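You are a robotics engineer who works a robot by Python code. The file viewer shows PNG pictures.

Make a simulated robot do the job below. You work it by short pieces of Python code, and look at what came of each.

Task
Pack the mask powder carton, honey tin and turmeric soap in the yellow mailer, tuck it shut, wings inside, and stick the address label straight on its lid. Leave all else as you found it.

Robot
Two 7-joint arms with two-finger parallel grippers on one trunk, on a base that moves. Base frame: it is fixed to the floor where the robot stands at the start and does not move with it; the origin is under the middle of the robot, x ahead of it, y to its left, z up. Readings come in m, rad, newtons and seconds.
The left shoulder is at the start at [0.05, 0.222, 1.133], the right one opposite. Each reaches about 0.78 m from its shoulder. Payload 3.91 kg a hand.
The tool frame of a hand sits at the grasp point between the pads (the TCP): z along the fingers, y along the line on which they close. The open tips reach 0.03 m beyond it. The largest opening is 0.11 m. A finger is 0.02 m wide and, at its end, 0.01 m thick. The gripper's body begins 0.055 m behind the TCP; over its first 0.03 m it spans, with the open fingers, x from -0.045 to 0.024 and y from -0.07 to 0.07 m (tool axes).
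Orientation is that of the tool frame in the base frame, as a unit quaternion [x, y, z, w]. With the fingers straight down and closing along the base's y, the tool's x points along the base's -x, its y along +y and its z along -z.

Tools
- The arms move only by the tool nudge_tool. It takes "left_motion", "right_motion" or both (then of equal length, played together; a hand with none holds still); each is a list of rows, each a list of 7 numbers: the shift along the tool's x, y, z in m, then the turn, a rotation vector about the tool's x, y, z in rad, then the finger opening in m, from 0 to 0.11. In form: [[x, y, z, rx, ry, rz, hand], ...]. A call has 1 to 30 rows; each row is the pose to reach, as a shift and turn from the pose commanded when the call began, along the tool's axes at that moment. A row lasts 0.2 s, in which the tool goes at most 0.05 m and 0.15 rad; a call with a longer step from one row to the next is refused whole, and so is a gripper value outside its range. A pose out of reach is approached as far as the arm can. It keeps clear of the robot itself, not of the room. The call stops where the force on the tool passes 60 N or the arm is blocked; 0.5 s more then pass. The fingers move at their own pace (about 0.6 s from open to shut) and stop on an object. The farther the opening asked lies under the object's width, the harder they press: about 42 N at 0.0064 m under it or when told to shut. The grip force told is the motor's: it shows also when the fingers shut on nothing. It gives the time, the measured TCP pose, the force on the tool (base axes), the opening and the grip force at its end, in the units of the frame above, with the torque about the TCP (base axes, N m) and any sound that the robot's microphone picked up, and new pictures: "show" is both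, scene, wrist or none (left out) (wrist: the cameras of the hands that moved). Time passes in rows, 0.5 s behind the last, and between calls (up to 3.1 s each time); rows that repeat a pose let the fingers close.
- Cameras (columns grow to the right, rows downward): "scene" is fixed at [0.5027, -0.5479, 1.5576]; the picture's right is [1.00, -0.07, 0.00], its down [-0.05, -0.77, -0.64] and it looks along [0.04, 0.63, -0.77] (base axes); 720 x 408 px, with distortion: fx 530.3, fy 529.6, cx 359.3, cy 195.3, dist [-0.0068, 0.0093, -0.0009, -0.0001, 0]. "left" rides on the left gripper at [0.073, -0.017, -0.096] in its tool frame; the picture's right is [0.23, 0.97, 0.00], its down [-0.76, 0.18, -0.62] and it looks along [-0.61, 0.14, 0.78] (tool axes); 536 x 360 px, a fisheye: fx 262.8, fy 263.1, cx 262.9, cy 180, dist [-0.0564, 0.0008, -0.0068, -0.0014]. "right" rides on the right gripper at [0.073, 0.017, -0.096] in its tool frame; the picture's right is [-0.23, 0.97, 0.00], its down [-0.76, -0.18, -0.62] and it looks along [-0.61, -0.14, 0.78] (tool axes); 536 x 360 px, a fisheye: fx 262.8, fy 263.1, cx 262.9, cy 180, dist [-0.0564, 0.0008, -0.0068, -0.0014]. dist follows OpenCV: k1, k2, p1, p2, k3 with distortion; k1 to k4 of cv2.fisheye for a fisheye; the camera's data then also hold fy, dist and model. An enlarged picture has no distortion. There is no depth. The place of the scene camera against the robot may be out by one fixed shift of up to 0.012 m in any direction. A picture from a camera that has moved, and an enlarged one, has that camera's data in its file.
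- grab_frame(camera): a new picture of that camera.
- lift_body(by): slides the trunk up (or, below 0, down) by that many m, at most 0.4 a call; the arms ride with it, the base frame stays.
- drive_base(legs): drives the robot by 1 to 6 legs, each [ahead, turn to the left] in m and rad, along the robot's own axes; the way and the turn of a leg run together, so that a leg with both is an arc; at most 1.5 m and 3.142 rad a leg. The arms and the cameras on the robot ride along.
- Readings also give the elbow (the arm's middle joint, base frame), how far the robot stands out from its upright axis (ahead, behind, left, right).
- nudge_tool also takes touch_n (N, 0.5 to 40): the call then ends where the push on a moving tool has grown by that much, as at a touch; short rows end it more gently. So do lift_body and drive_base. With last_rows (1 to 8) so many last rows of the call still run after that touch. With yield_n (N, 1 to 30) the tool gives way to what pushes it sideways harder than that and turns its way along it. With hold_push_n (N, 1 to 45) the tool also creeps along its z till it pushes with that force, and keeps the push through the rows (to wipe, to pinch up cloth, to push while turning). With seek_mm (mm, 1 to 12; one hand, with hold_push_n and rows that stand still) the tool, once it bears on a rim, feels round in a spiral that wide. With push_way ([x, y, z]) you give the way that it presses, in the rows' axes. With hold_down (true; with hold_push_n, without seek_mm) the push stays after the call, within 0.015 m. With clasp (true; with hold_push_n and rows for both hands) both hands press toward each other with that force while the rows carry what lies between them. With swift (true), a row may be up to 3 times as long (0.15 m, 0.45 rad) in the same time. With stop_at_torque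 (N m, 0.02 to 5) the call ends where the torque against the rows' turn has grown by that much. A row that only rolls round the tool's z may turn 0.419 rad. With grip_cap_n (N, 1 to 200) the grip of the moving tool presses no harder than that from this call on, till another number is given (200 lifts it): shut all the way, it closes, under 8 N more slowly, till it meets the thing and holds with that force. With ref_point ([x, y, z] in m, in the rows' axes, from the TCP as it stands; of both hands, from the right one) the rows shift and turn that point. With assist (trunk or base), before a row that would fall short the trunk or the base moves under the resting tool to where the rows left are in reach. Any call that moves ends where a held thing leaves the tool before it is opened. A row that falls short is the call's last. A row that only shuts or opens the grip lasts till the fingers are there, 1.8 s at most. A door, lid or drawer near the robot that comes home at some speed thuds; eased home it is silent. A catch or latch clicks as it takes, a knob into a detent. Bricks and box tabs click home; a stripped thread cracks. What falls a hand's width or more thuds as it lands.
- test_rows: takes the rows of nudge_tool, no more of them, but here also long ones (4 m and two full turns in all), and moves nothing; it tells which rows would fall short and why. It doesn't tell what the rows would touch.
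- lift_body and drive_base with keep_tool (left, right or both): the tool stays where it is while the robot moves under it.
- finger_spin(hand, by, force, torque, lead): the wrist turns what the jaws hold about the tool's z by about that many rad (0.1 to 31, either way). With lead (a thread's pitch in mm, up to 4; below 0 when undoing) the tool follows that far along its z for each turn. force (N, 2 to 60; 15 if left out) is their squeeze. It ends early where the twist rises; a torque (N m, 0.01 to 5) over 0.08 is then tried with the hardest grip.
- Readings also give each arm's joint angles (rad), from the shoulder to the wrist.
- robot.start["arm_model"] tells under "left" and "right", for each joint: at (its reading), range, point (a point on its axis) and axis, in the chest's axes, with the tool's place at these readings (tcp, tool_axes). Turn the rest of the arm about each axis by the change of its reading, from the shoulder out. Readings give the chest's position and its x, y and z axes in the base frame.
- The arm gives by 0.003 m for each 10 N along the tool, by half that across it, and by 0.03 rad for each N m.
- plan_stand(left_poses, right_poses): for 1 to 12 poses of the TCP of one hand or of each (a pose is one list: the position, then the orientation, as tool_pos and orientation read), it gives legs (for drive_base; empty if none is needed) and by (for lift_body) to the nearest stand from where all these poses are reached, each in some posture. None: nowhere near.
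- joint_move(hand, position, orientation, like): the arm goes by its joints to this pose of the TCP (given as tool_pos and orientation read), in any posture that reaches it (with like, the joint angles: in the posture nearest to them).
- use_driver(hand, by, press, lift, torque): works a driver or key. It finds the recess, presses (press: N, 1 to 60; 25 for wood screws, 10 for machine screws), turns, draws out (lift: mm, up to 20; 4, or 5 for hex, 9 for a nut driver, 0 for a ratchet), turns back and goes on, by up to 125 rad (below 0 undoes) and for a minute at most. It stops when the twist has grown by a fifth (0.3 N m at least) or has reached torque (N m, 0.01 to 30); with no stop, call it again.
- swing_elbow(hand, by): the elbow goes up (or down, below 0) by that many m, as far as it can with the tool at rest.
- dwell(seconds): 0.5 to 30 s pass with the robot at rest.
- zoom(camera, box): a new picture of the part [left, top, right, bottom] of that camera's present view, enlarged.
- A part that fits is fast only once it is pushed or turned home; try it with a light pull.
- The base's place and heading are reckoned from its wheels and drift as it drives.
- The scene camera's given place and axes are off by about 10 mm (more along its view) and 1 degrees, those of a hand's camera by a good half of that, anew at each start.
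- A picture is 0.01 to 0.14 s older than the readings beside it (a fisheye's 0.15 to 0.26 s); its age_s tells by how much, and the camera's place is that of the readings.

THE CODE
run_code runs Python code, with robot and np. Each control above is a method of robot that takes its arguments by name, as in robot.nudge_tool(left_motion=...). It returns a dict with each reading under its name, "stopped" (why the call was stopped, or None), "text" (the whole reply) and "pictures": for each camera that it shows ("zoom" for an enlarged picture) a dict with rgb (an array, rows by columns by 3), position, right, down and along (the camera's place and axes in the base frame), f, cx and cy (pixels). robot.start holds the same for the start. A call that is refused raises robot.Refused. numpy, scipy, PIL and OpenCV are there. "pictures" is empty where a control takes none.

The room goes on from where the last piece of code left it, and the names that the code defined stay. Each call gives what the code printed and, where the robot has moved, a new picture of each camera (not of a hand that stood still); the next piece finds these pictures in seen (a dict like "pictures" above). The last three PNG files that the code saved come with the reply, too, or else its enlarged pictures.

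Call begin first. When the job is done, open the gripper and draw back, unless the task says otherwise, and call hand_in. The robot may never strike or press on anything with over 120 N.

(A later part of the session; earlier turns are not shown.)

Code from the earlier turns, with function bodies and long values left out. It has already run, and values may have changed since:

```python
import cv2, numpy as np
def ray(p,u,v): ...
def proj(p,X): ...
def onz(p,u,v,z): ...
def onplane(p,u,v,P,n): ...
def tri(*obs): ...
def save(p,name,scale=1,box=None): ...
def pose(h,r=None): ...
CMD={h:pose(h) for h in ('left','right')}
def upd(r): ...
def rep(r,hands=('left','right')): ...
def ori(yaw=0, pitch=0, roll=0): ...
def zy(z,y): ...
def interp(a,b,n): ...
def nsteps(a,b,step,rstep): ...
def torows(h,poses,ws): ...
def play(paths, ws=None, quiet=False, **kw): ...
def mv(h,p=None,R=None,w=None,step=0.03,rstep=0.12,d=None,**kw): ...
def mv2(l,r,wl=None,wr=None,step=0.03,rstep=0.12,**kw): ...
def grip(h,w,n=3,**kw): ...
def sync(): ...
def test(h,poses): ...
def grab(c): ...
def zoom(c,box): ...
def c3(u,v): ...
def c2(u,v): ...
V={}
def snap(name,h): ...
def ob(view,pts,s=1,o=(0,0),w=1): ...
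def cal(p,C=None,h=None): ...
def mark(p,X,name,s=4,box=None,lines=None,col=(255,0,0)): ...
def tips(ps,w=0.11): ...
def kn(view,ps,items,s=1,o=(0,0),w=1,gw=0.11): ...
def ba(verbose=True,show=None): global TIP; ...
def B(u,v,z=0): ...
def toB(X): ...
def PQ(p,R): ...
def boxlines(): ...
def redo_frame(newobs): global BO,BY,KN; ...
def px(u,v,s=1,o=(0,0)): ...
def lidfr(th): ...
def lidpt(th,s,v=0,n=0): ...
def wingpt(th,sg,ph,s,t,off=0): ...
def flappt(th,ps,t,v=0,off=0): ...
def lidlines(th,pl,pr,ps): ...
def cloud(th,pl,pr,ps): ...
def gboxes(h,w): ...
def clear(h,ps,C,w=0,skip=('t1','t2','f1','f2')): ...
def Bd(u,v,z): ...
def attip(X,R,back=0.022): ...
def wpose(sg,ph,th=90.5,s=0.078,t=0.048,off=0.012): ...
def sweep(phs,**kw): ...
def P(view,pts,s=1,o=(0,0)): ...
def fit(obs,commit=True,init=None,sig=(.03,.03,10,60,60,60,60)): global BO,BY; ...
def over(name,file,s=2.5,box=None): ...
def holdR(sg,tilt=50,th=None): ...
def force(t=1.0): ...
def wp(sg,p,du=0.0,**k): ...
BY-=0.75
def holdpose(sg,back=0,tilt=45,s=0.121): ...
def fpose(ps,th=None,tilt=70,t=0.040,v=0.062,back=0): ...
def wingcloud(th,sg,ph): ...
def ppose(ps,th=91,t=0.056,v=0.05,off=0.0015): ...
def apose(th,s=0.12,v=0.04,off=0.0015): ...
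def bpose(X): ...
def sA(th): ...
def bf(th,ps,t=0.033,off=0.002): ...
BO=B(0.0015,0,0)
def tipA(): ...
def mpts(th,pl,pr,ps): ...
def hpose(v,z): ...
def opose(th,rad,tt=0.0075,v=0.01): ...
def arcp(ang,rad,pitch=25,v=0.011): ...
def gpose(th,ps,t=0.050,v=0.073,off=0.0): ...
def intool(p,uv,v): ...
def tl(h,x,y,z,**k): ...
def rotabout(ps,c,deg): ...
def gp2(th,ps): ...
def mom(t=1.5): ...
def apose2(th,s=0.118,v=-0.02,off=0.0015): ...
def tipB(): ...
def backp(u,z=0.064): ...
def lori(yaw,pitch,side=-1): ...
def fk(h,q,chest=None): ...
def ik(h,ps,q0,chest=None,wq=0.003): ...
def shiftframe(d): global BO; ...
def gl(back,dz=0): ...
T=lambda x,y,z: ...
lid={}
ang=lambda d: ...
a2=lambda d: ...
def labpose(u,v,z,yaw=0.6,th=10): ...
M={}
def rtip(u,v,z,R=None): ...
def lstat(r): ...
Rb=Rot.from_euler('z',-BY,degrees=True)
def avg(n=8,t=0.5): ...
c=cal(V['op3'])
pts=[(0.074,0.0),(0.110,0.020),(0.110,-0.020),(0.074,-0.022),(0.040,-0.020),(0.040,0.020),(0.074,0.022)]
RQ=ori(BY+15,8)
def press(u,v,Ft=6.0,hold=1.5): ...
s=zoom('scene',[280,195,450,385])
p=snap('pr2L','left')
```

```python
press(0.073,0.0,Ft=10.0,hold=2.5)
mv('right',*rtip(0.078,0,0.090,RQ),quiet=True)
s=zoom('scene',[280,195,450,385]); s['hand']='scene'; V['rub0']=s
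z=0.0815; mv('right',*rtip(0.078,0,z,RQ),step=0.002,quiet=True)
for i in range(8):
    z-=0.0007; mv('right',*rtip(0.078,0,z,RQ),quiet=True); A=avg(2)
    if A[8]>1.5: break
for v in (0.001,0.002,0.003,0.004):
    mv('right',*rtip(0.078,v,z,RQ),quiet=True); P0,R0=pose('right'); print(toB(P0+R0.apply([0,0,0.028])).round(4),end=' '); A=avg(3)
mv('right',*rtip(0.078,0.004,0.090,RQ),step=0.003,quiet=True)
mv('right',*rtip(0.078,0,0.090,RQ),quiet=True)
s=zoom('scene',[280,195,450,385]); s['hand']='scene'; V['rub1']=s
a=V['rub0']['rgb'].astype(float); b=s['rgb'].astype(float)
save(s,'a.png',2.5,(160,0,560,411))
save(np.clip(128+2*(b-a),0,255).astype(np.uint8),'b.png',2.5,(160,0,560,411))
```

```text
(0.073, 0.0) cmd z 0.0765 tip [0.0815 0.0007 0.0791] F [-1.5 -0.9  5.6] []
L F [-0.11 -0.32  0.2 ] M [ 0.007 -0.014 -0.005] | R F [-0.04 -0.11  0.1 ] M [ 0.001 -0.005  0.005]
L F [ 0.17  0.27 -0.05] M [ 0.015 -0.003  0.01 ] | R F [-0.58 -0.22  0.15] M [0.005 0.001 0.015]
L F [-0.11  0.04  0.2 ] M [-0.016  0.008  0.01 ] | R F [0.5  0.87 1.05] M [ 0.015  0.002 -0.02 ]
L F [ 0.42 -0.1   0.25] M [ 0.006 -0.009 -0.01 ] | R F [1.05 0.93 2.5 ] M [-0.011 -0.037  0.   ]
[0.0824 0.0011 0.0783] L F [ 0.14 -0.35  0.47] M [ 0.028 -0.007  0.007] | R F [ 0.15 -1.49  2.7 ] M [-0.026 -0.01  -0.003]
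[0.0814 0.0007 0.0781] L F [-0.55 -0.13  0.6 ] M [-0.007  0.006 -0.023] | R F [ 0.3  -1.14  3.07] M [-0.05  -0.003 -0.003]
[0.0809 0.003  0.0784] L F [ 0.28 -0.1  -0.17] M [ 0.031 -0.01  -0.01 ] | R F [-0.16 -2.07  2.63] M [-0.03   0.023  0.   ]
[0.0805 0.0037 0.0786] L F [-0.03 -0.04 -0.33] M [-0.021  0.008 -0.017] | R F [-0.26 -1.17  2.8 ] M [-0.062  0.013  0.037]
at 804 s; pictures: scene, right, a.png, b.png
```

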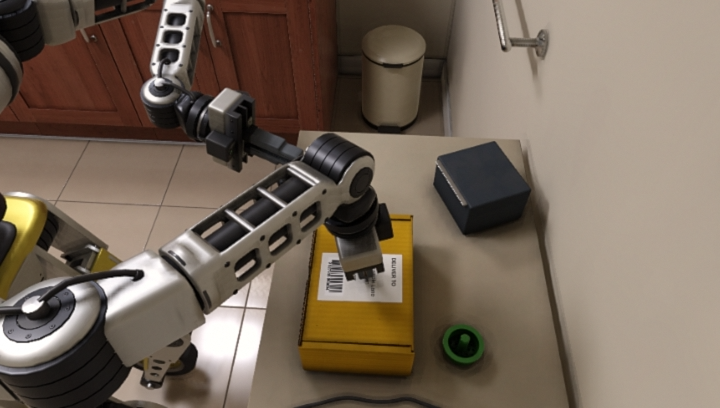

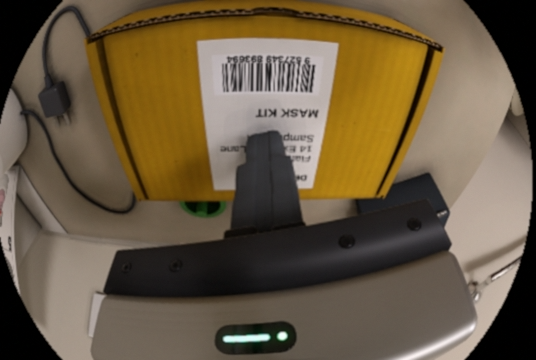

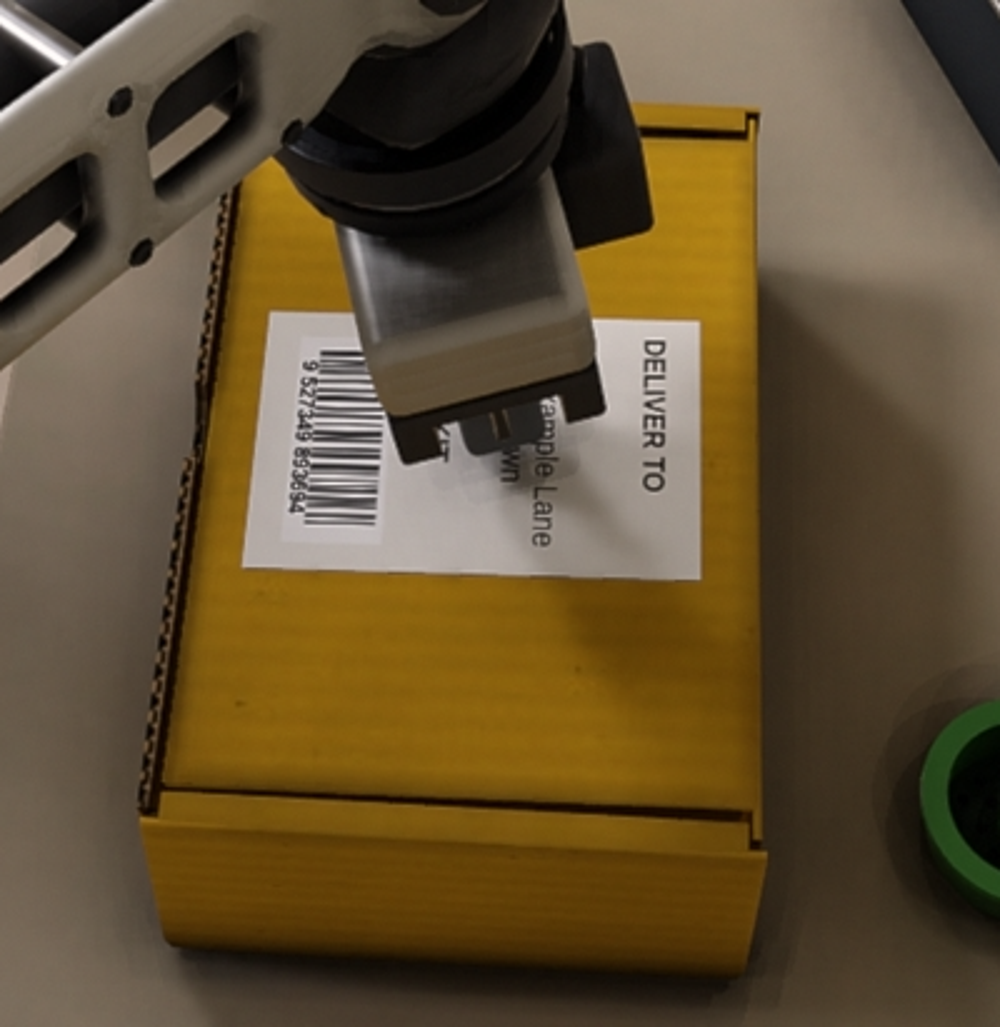

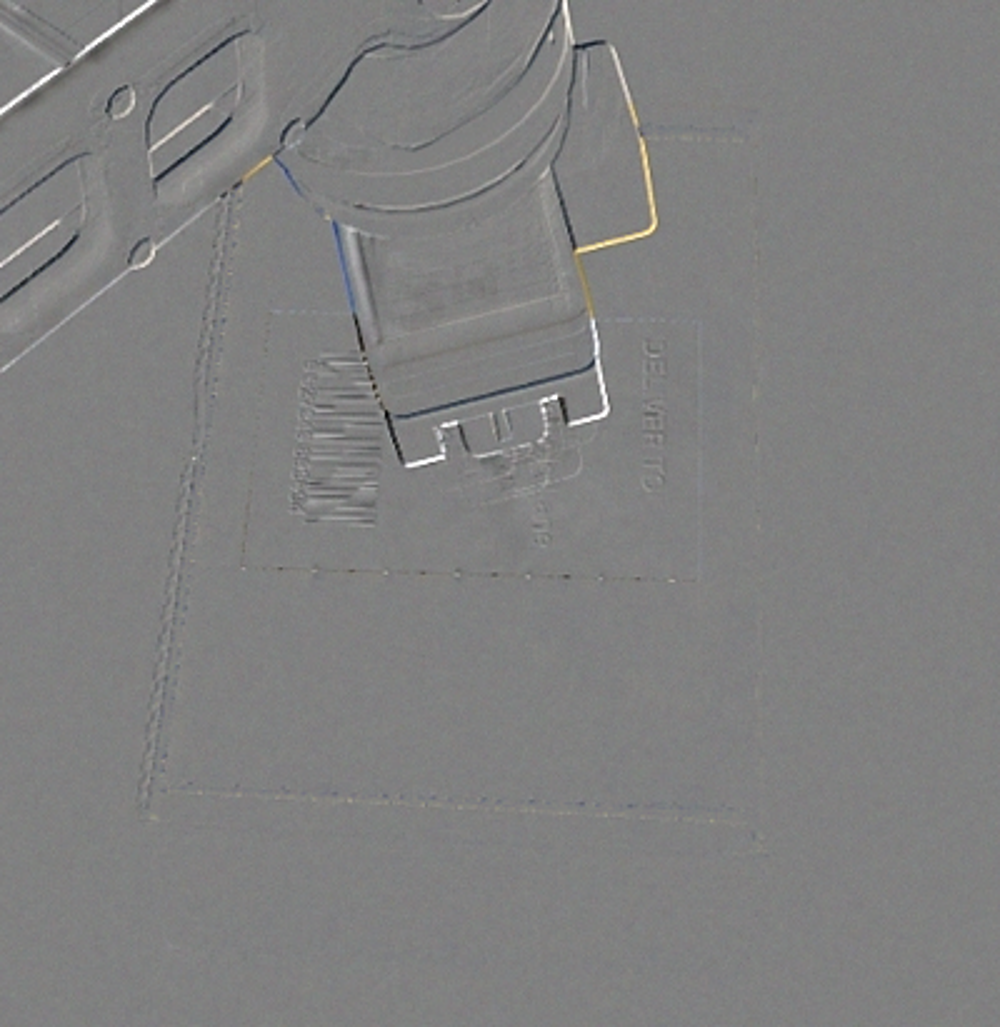

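```python
uu,vv,z=0.074,0.0,0.0815
mv('right',*rtip(uu,vv,0.090,RQ),quiet=True)
mv('right',*rtip(uu,vv,z,RQ),step=0.002,quiet=True)
for i in range(14):
    z-=0.0008
    r=mv('right',*rtip(uu,vv,z,RQ),quiet=True); P0,R0=pose('right'); print(round(z,4),toB(P0+R0.apply([0,0,0.028])).round(4),end=' '); A=avg(2)
    if r['bad'] or A[8]>10.5 or np.hypot(A[6],A[7])>3.5: break
    if A[8]>2: uu+=np.clip((A[6]-0.5)*0.0002,-0.0005,0.0005); vv+=np.clip(A[7]*0.0002,-0.0005,0.0005)
robot.dwell(seconds=1.5)
mv('right',*rtip(uu,vv,0.092,RQ),step=0.002,quiet=True)
r=mv('right',d=[0,0,0.06],step=0.015,quiet=True)
r=mv('right',B(-0.02,-0.17,0.24),ori(BY+10,15),step=0.025)
s=zoom('scene',[280,195,450,385]); s['hand']='scene'; V['fin1']=s; save(s,'a.png',2.5,(160,0,560,411))
a=V['lidz']['rgb'].astype(float); b=s['rgb'].astype(float)
save(np.clip(128+2*(b-a),0,255).astype(np.uint8),'b.png',2.5,(160,0,560,411))
```

```text
0.0807 [0.0768 0.0009 0.0809] L F [ 0.45  0.05 -0.4 ] M [-0.009 -0.011  0.005] | R F [-0.01  0.1  -0.7 ] M [ 0.02  -0.003 -0.015]
0.0799 [0.0768 0.0008 0.081 ] L F [-0.43  0.2  -0.15] M [ 0.025  0.003 -0.02 ] | R F [-0.34 -0.09  0.05] M [-0.015  0.003  0.005]
0.0791 [ 0.0775 -0.0004  0.0786] L F [-0.17 -0.27  0.3 ] M [0.01  0.001 0.01 ] | R F [-0.01 -0.3  -0.15] M [-0.012  0.014 -0.005]
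0.0783 [ 0.0776 -0.0004  0.0781] L F [-0.44  0.3   0.25] M [-0.004  0.03   0.02 ] | R F [0.25 0.03 2.45] M [-0.015 -0.002  0.03 ]
0.0775 [ 0.0776 -0.0003  0.0781] L F [-0.22 -0.28 -0.2 ] M [0.011 0.032 0.005] | R F [ 0.51 -0.44  4.7 ] M [ 0.005  0.001 -0.01 ]
0.0767 [0.0778 0.0011 0.0777] L F [0.26 0.33 0.35] M [-0.023  0.022  0.005] | R F [ 0.64 -0.28  3.8 ] M [-0.015 -0.002 -0.005]
0.0759 [0.0778 0.0011 0.0777] L F [ 0.68 -0.22 -0.1 ] M [-0.017  0.013  0.01 ] | R F [ 0.52 -0.14  6.3 ] M [-0.018  0.023  0.025]
0.0751 [0.0778 0.0011 0.0777] L F [ 0.01 -0.05 -0.1 ] M [-0.011  0.009 -0.02 ] | R F [ 0.21 -0.53  7.85] M [-0.034  0.031 -0.015]
0.0743 [0.0778 0.0011 0.0776] L F [ 0.05  0.41 -0.05] M [ 0.012 -0.014  0.015] | R F [ 0.55 -0.79  9.35] M [-0.033  0.062  0.   ]
0.0735 [0.0778 0.0011 0.0776] L F [ 0.28  0.18 -0.05] M [ 0.012 -0.014  0.015] | R F [ 0.23 -0.68  9.  ] M [-0.024  0.032  0.   ]
0.0727 [0.0778 0.0011 0.0776] L F [-0.03 -0.61  0.5 ] M [-0.029 -0.009 -0.02 ] | R F [-0.13 -0.57 10.7 ] M [-0.056  0.049 -0.025]
  right: pos [ 0.4191 -0.3271  1.0999] z [ 0.261  0.011 -0.965] y [-0.054  0.999 -0.003] F [-0.2, 1.3, -0.2] M [-0.03, 0.02, 0.02] w 0.0001 g 27.4
  stopped None | right joints allow a turn about the tool's z of: [5.411, -0.524]
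at 829 s; pictures: scene, right, a.png, b.png
```

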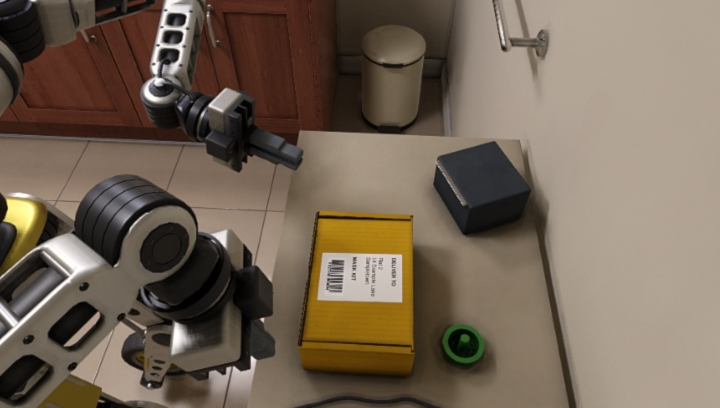

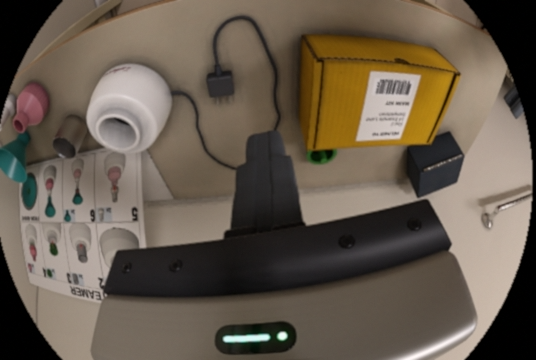

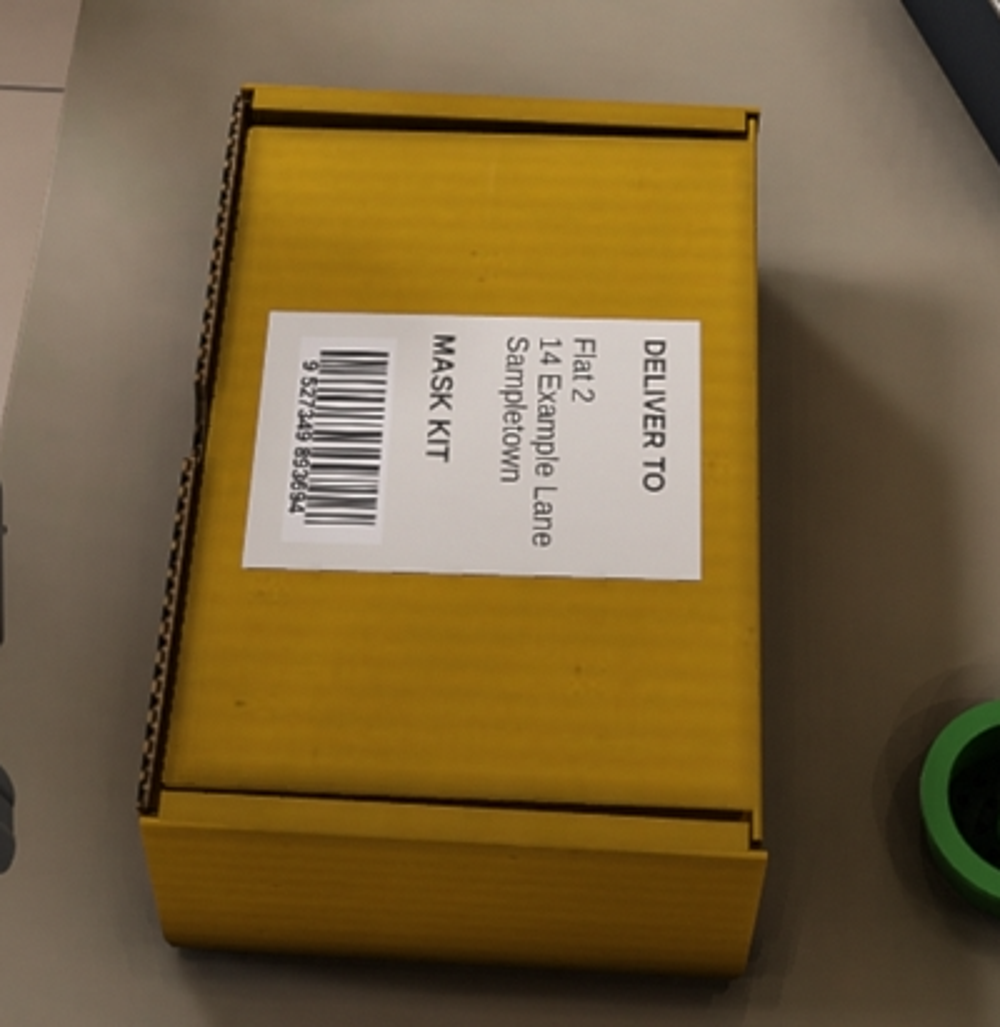

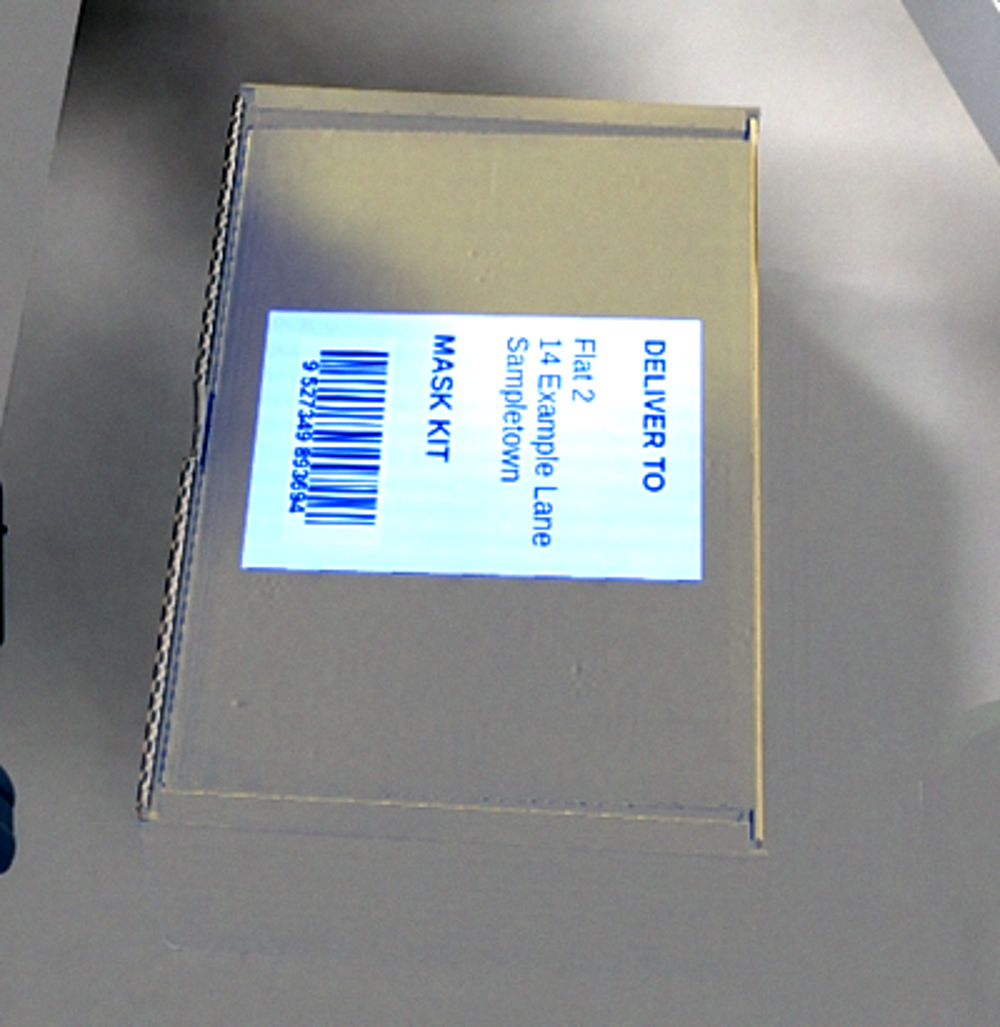

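```python
p=snap('finL0','left'); save(p,'b.png',4,(70,0,290,230))
r=mv('left',d=np.array(Bd(-0.03,0.04,0.06)),step=0.02,quiet=True)
r=play({'left':[CMD['left']]*4,'right':[CMD['right']]*4},{'left':0.11,'right':0.11})
r=robot.dwell(seconds=30); upd(r)
s=zoom('scene',[280,195,450,385]); s['hand']='scene'; V['fin2']=s
a=V['fin1']['rgb'].astype(float); b=s['rgb'].astype(float)
save(np.clip(128+2*(b-a),0,255).astype(np.uint8),'a.png',2,(160,0,560,411))
c=cal(V['fin1'])
for k,uv in dict(A=(270,311),B=(242,567),C=(701,579),D=(700,321)).items():
    M[k]=toB(onz(c,*px(*uv,2.5,(160,0)),BO[2]+0.076)); print(k,M[k].round(4))
print('label',ang(M['D']-M['A']),ang(M['C']-M['B']),ang(M['A']-M['B'])-90,ang(M['D']-M['C'])-90)
print('lid',ang(lid['bl']-lid['fl']),ang(lid['br']-lid['fr']),ang(lid['fl']-lid['fr'])-90,ang(lid['bl']-lid['br'])-90)
s2=grab('scene')
st=robot.start['pictures']['scene']['rgb']
save(np.vstack([st,s2['rgb']]),'c.png',1.4)
```

```text
OFF left [ 0.0138 -0.0245 -0.0374] 0.005579122854416151
  left: pos [0.4184 0.     1.0553] z [ 0.88  -0.451 -0.147] y [ 0.156 -0.019  0.988] F [-0.1, -0.2, -0.3] M [0.0, 0.0, 0.04] w 0.0062 g 0.1
  stopped None | left hand out of reach, approached as far as the arm can: row 2 (row 2: joint 4 at its end (1 is at the shoulder); short by 0.01 m and 0.0 rad) / left joints allow a turn about the tool's z of: [3.665, -4.712]
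  left: pos [ 0.4203 -0.001   1.0563] z [ 0.88  -0.452 -0.146] y [ 0.155 -0.018  0.988] F [-0.4, 0.2, 0.3] M [-0.01, 0.01, -0.02] w 0.11 g 0.1
  right: pos [ 0.4194 -0.3268  1.0996] z [ 0.256  0.009 -0.967] y [-0.052  0.999 -0.005] F [-0.8, 0.6, 0.3] M [0.03, -0.03, 0.0] w 0.1101 g 0.1
  stopped None | left joints allow a turn about the tool's z of: [3.665, -4.712] / right joints allow a turn about the tool's z of: [5.411, -0.524]
A [0.0154 0.0357 0.076 ]
B [ 0.0162 -0.0402  0.076 ]
C [ 0.13   -0.0367  0.076 ]
D [0.1293 0.0394 0.076 ]
label 1.8407550409214275 1.7349868937367605 0.60063656190529 0.5416085307282259
lid 1.6029706655455727 0.9528846382942227 0.20805775847625796 -0.04854530667213908
at 861 s; pictures: scene, right, left, b.png, a.png, c.png
```

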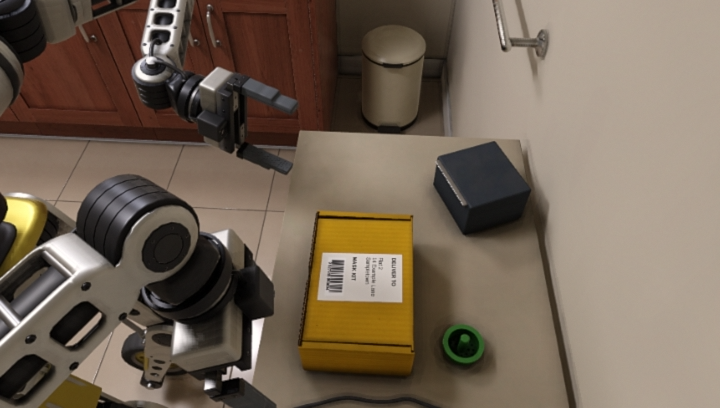

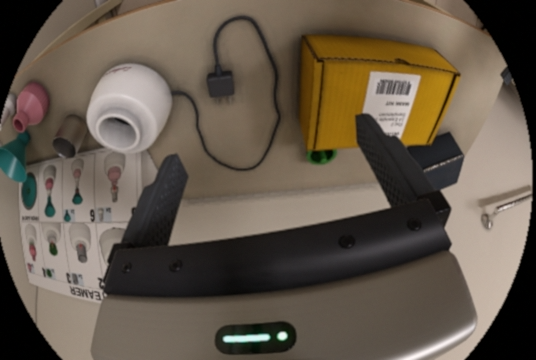

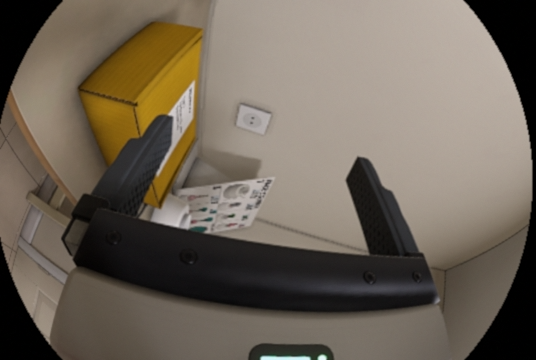

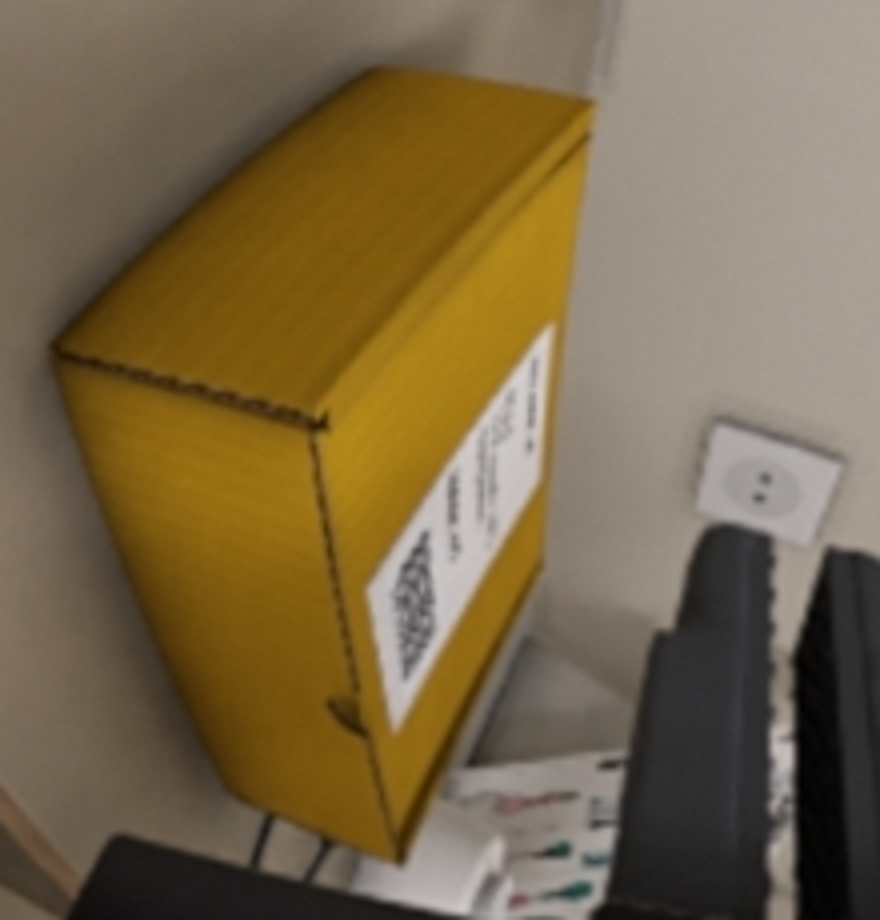

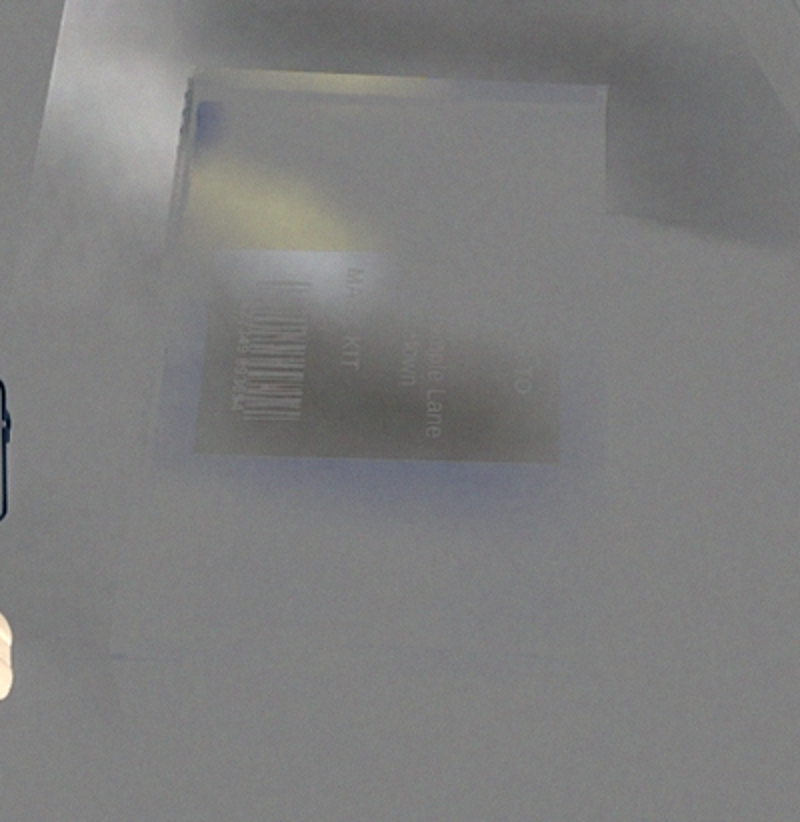

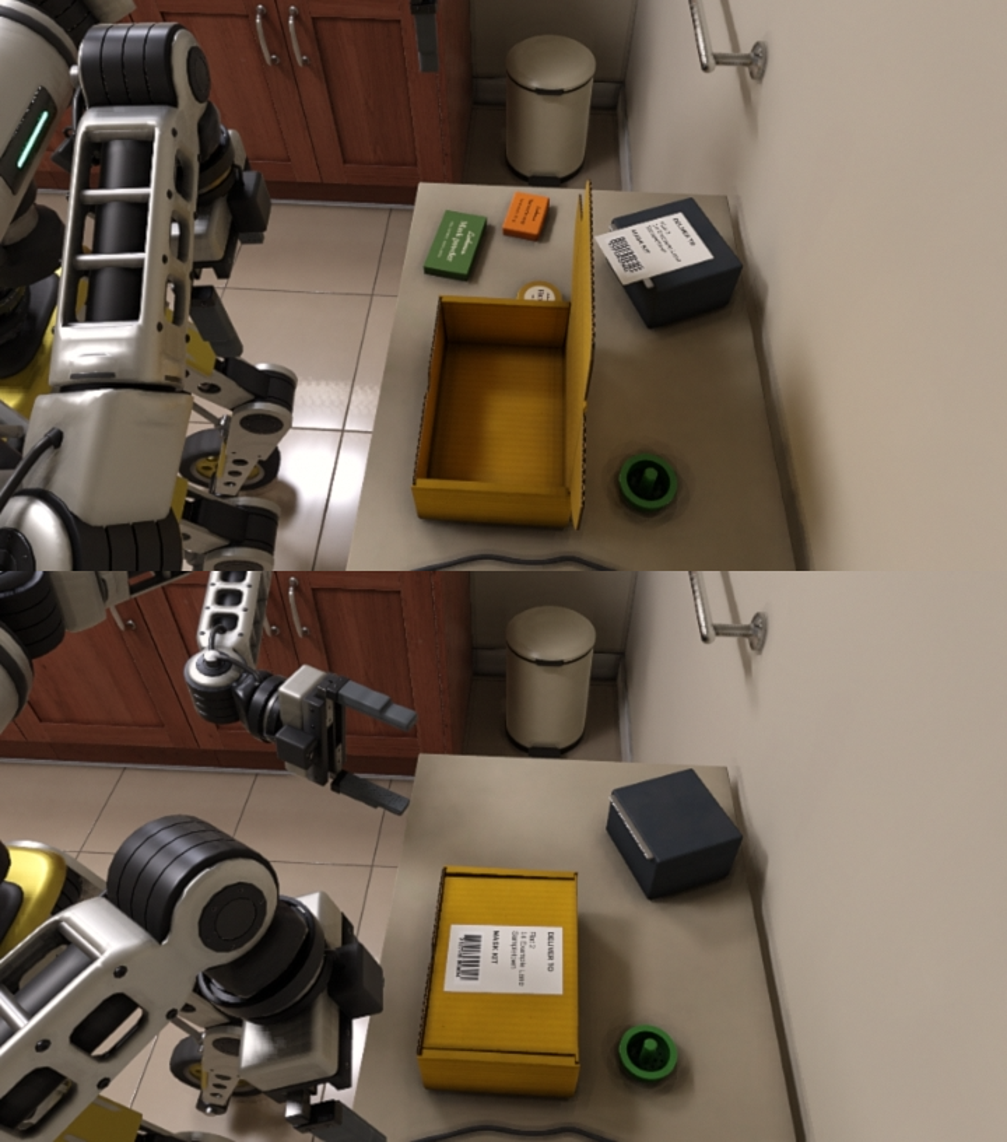

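```python
print(r['trunk travel left (down, up)'])
up=min(0.10,abs(r['trunk travel left (down, up)'][1])-0.005)
if up>0.02:
    r=robot.lift_body(by=up); upd(r); rep(r); sync()
print(toB(pose('left')[0]),toB(pose('right')[0]))
s=zoom('scene',[280,195,450,385]); save(s,'a.png',2,(160,0,560,411))
```

```text
[-0.4, 0.083]
  left: pos [ 0.4215 -0.001   1.1338] z [ 0.88  -0.452 -0.147] y [ 0.157 -0.016  0.987] F [-0.3, 0.4, 1.4] M [0.02, 0.0, 0.01] w 0.11 g 0.1
  right: pos [ 0.4207 -0.3256  1.176 ] z [ 0.256  0.009 -0.967] y [-0.052  0.999 -0.005] F [0.4, 0.0, -0.3] M [0.01, 0.03, -0.03] w 0.1101 g 0.1
  stopped None | 
[-0.0548  0.1551  0.2731] [-0.017  -0.1672  0.3153]
at 862 s; pictures: scene, right, left, a.png
```

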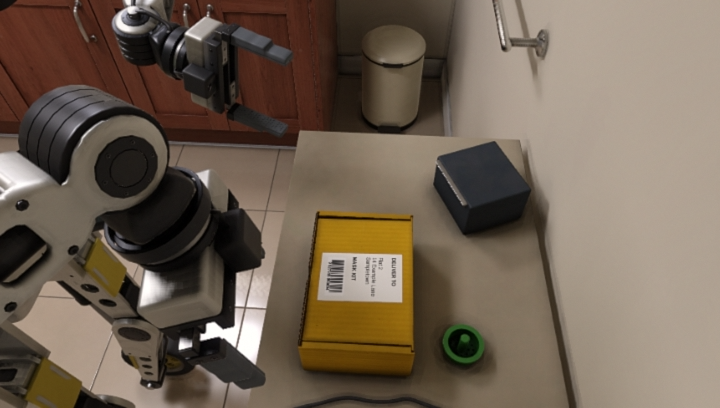

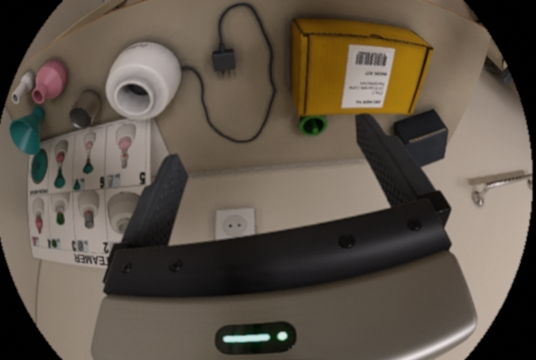

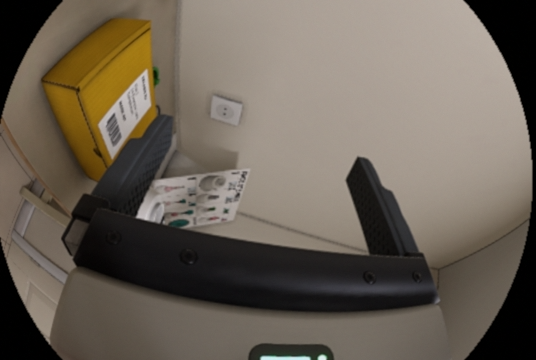

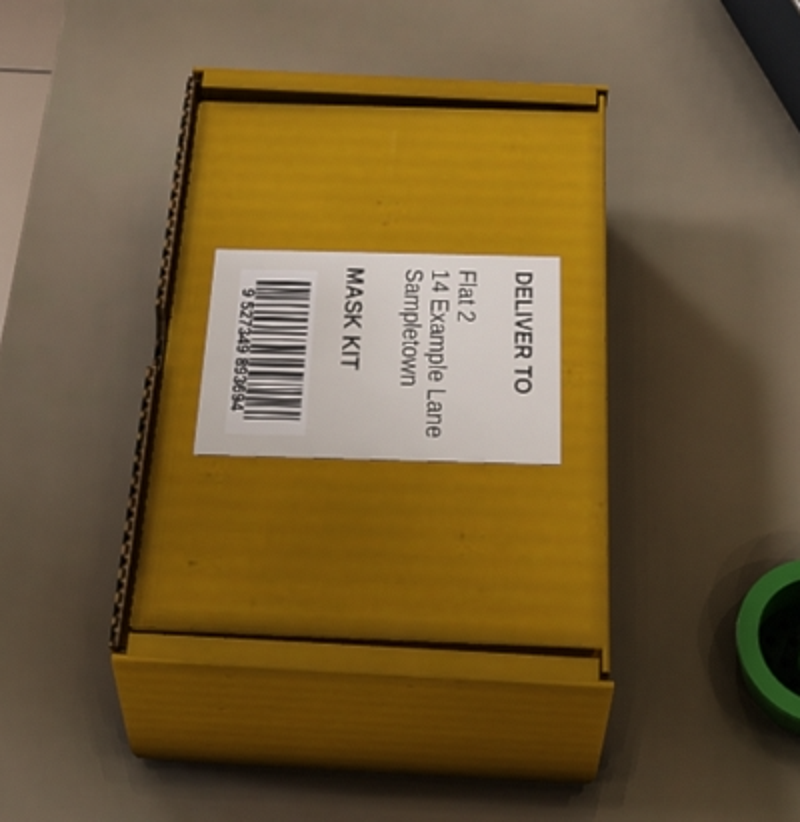

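Request:
hand_in()

```text
Handed in.
```

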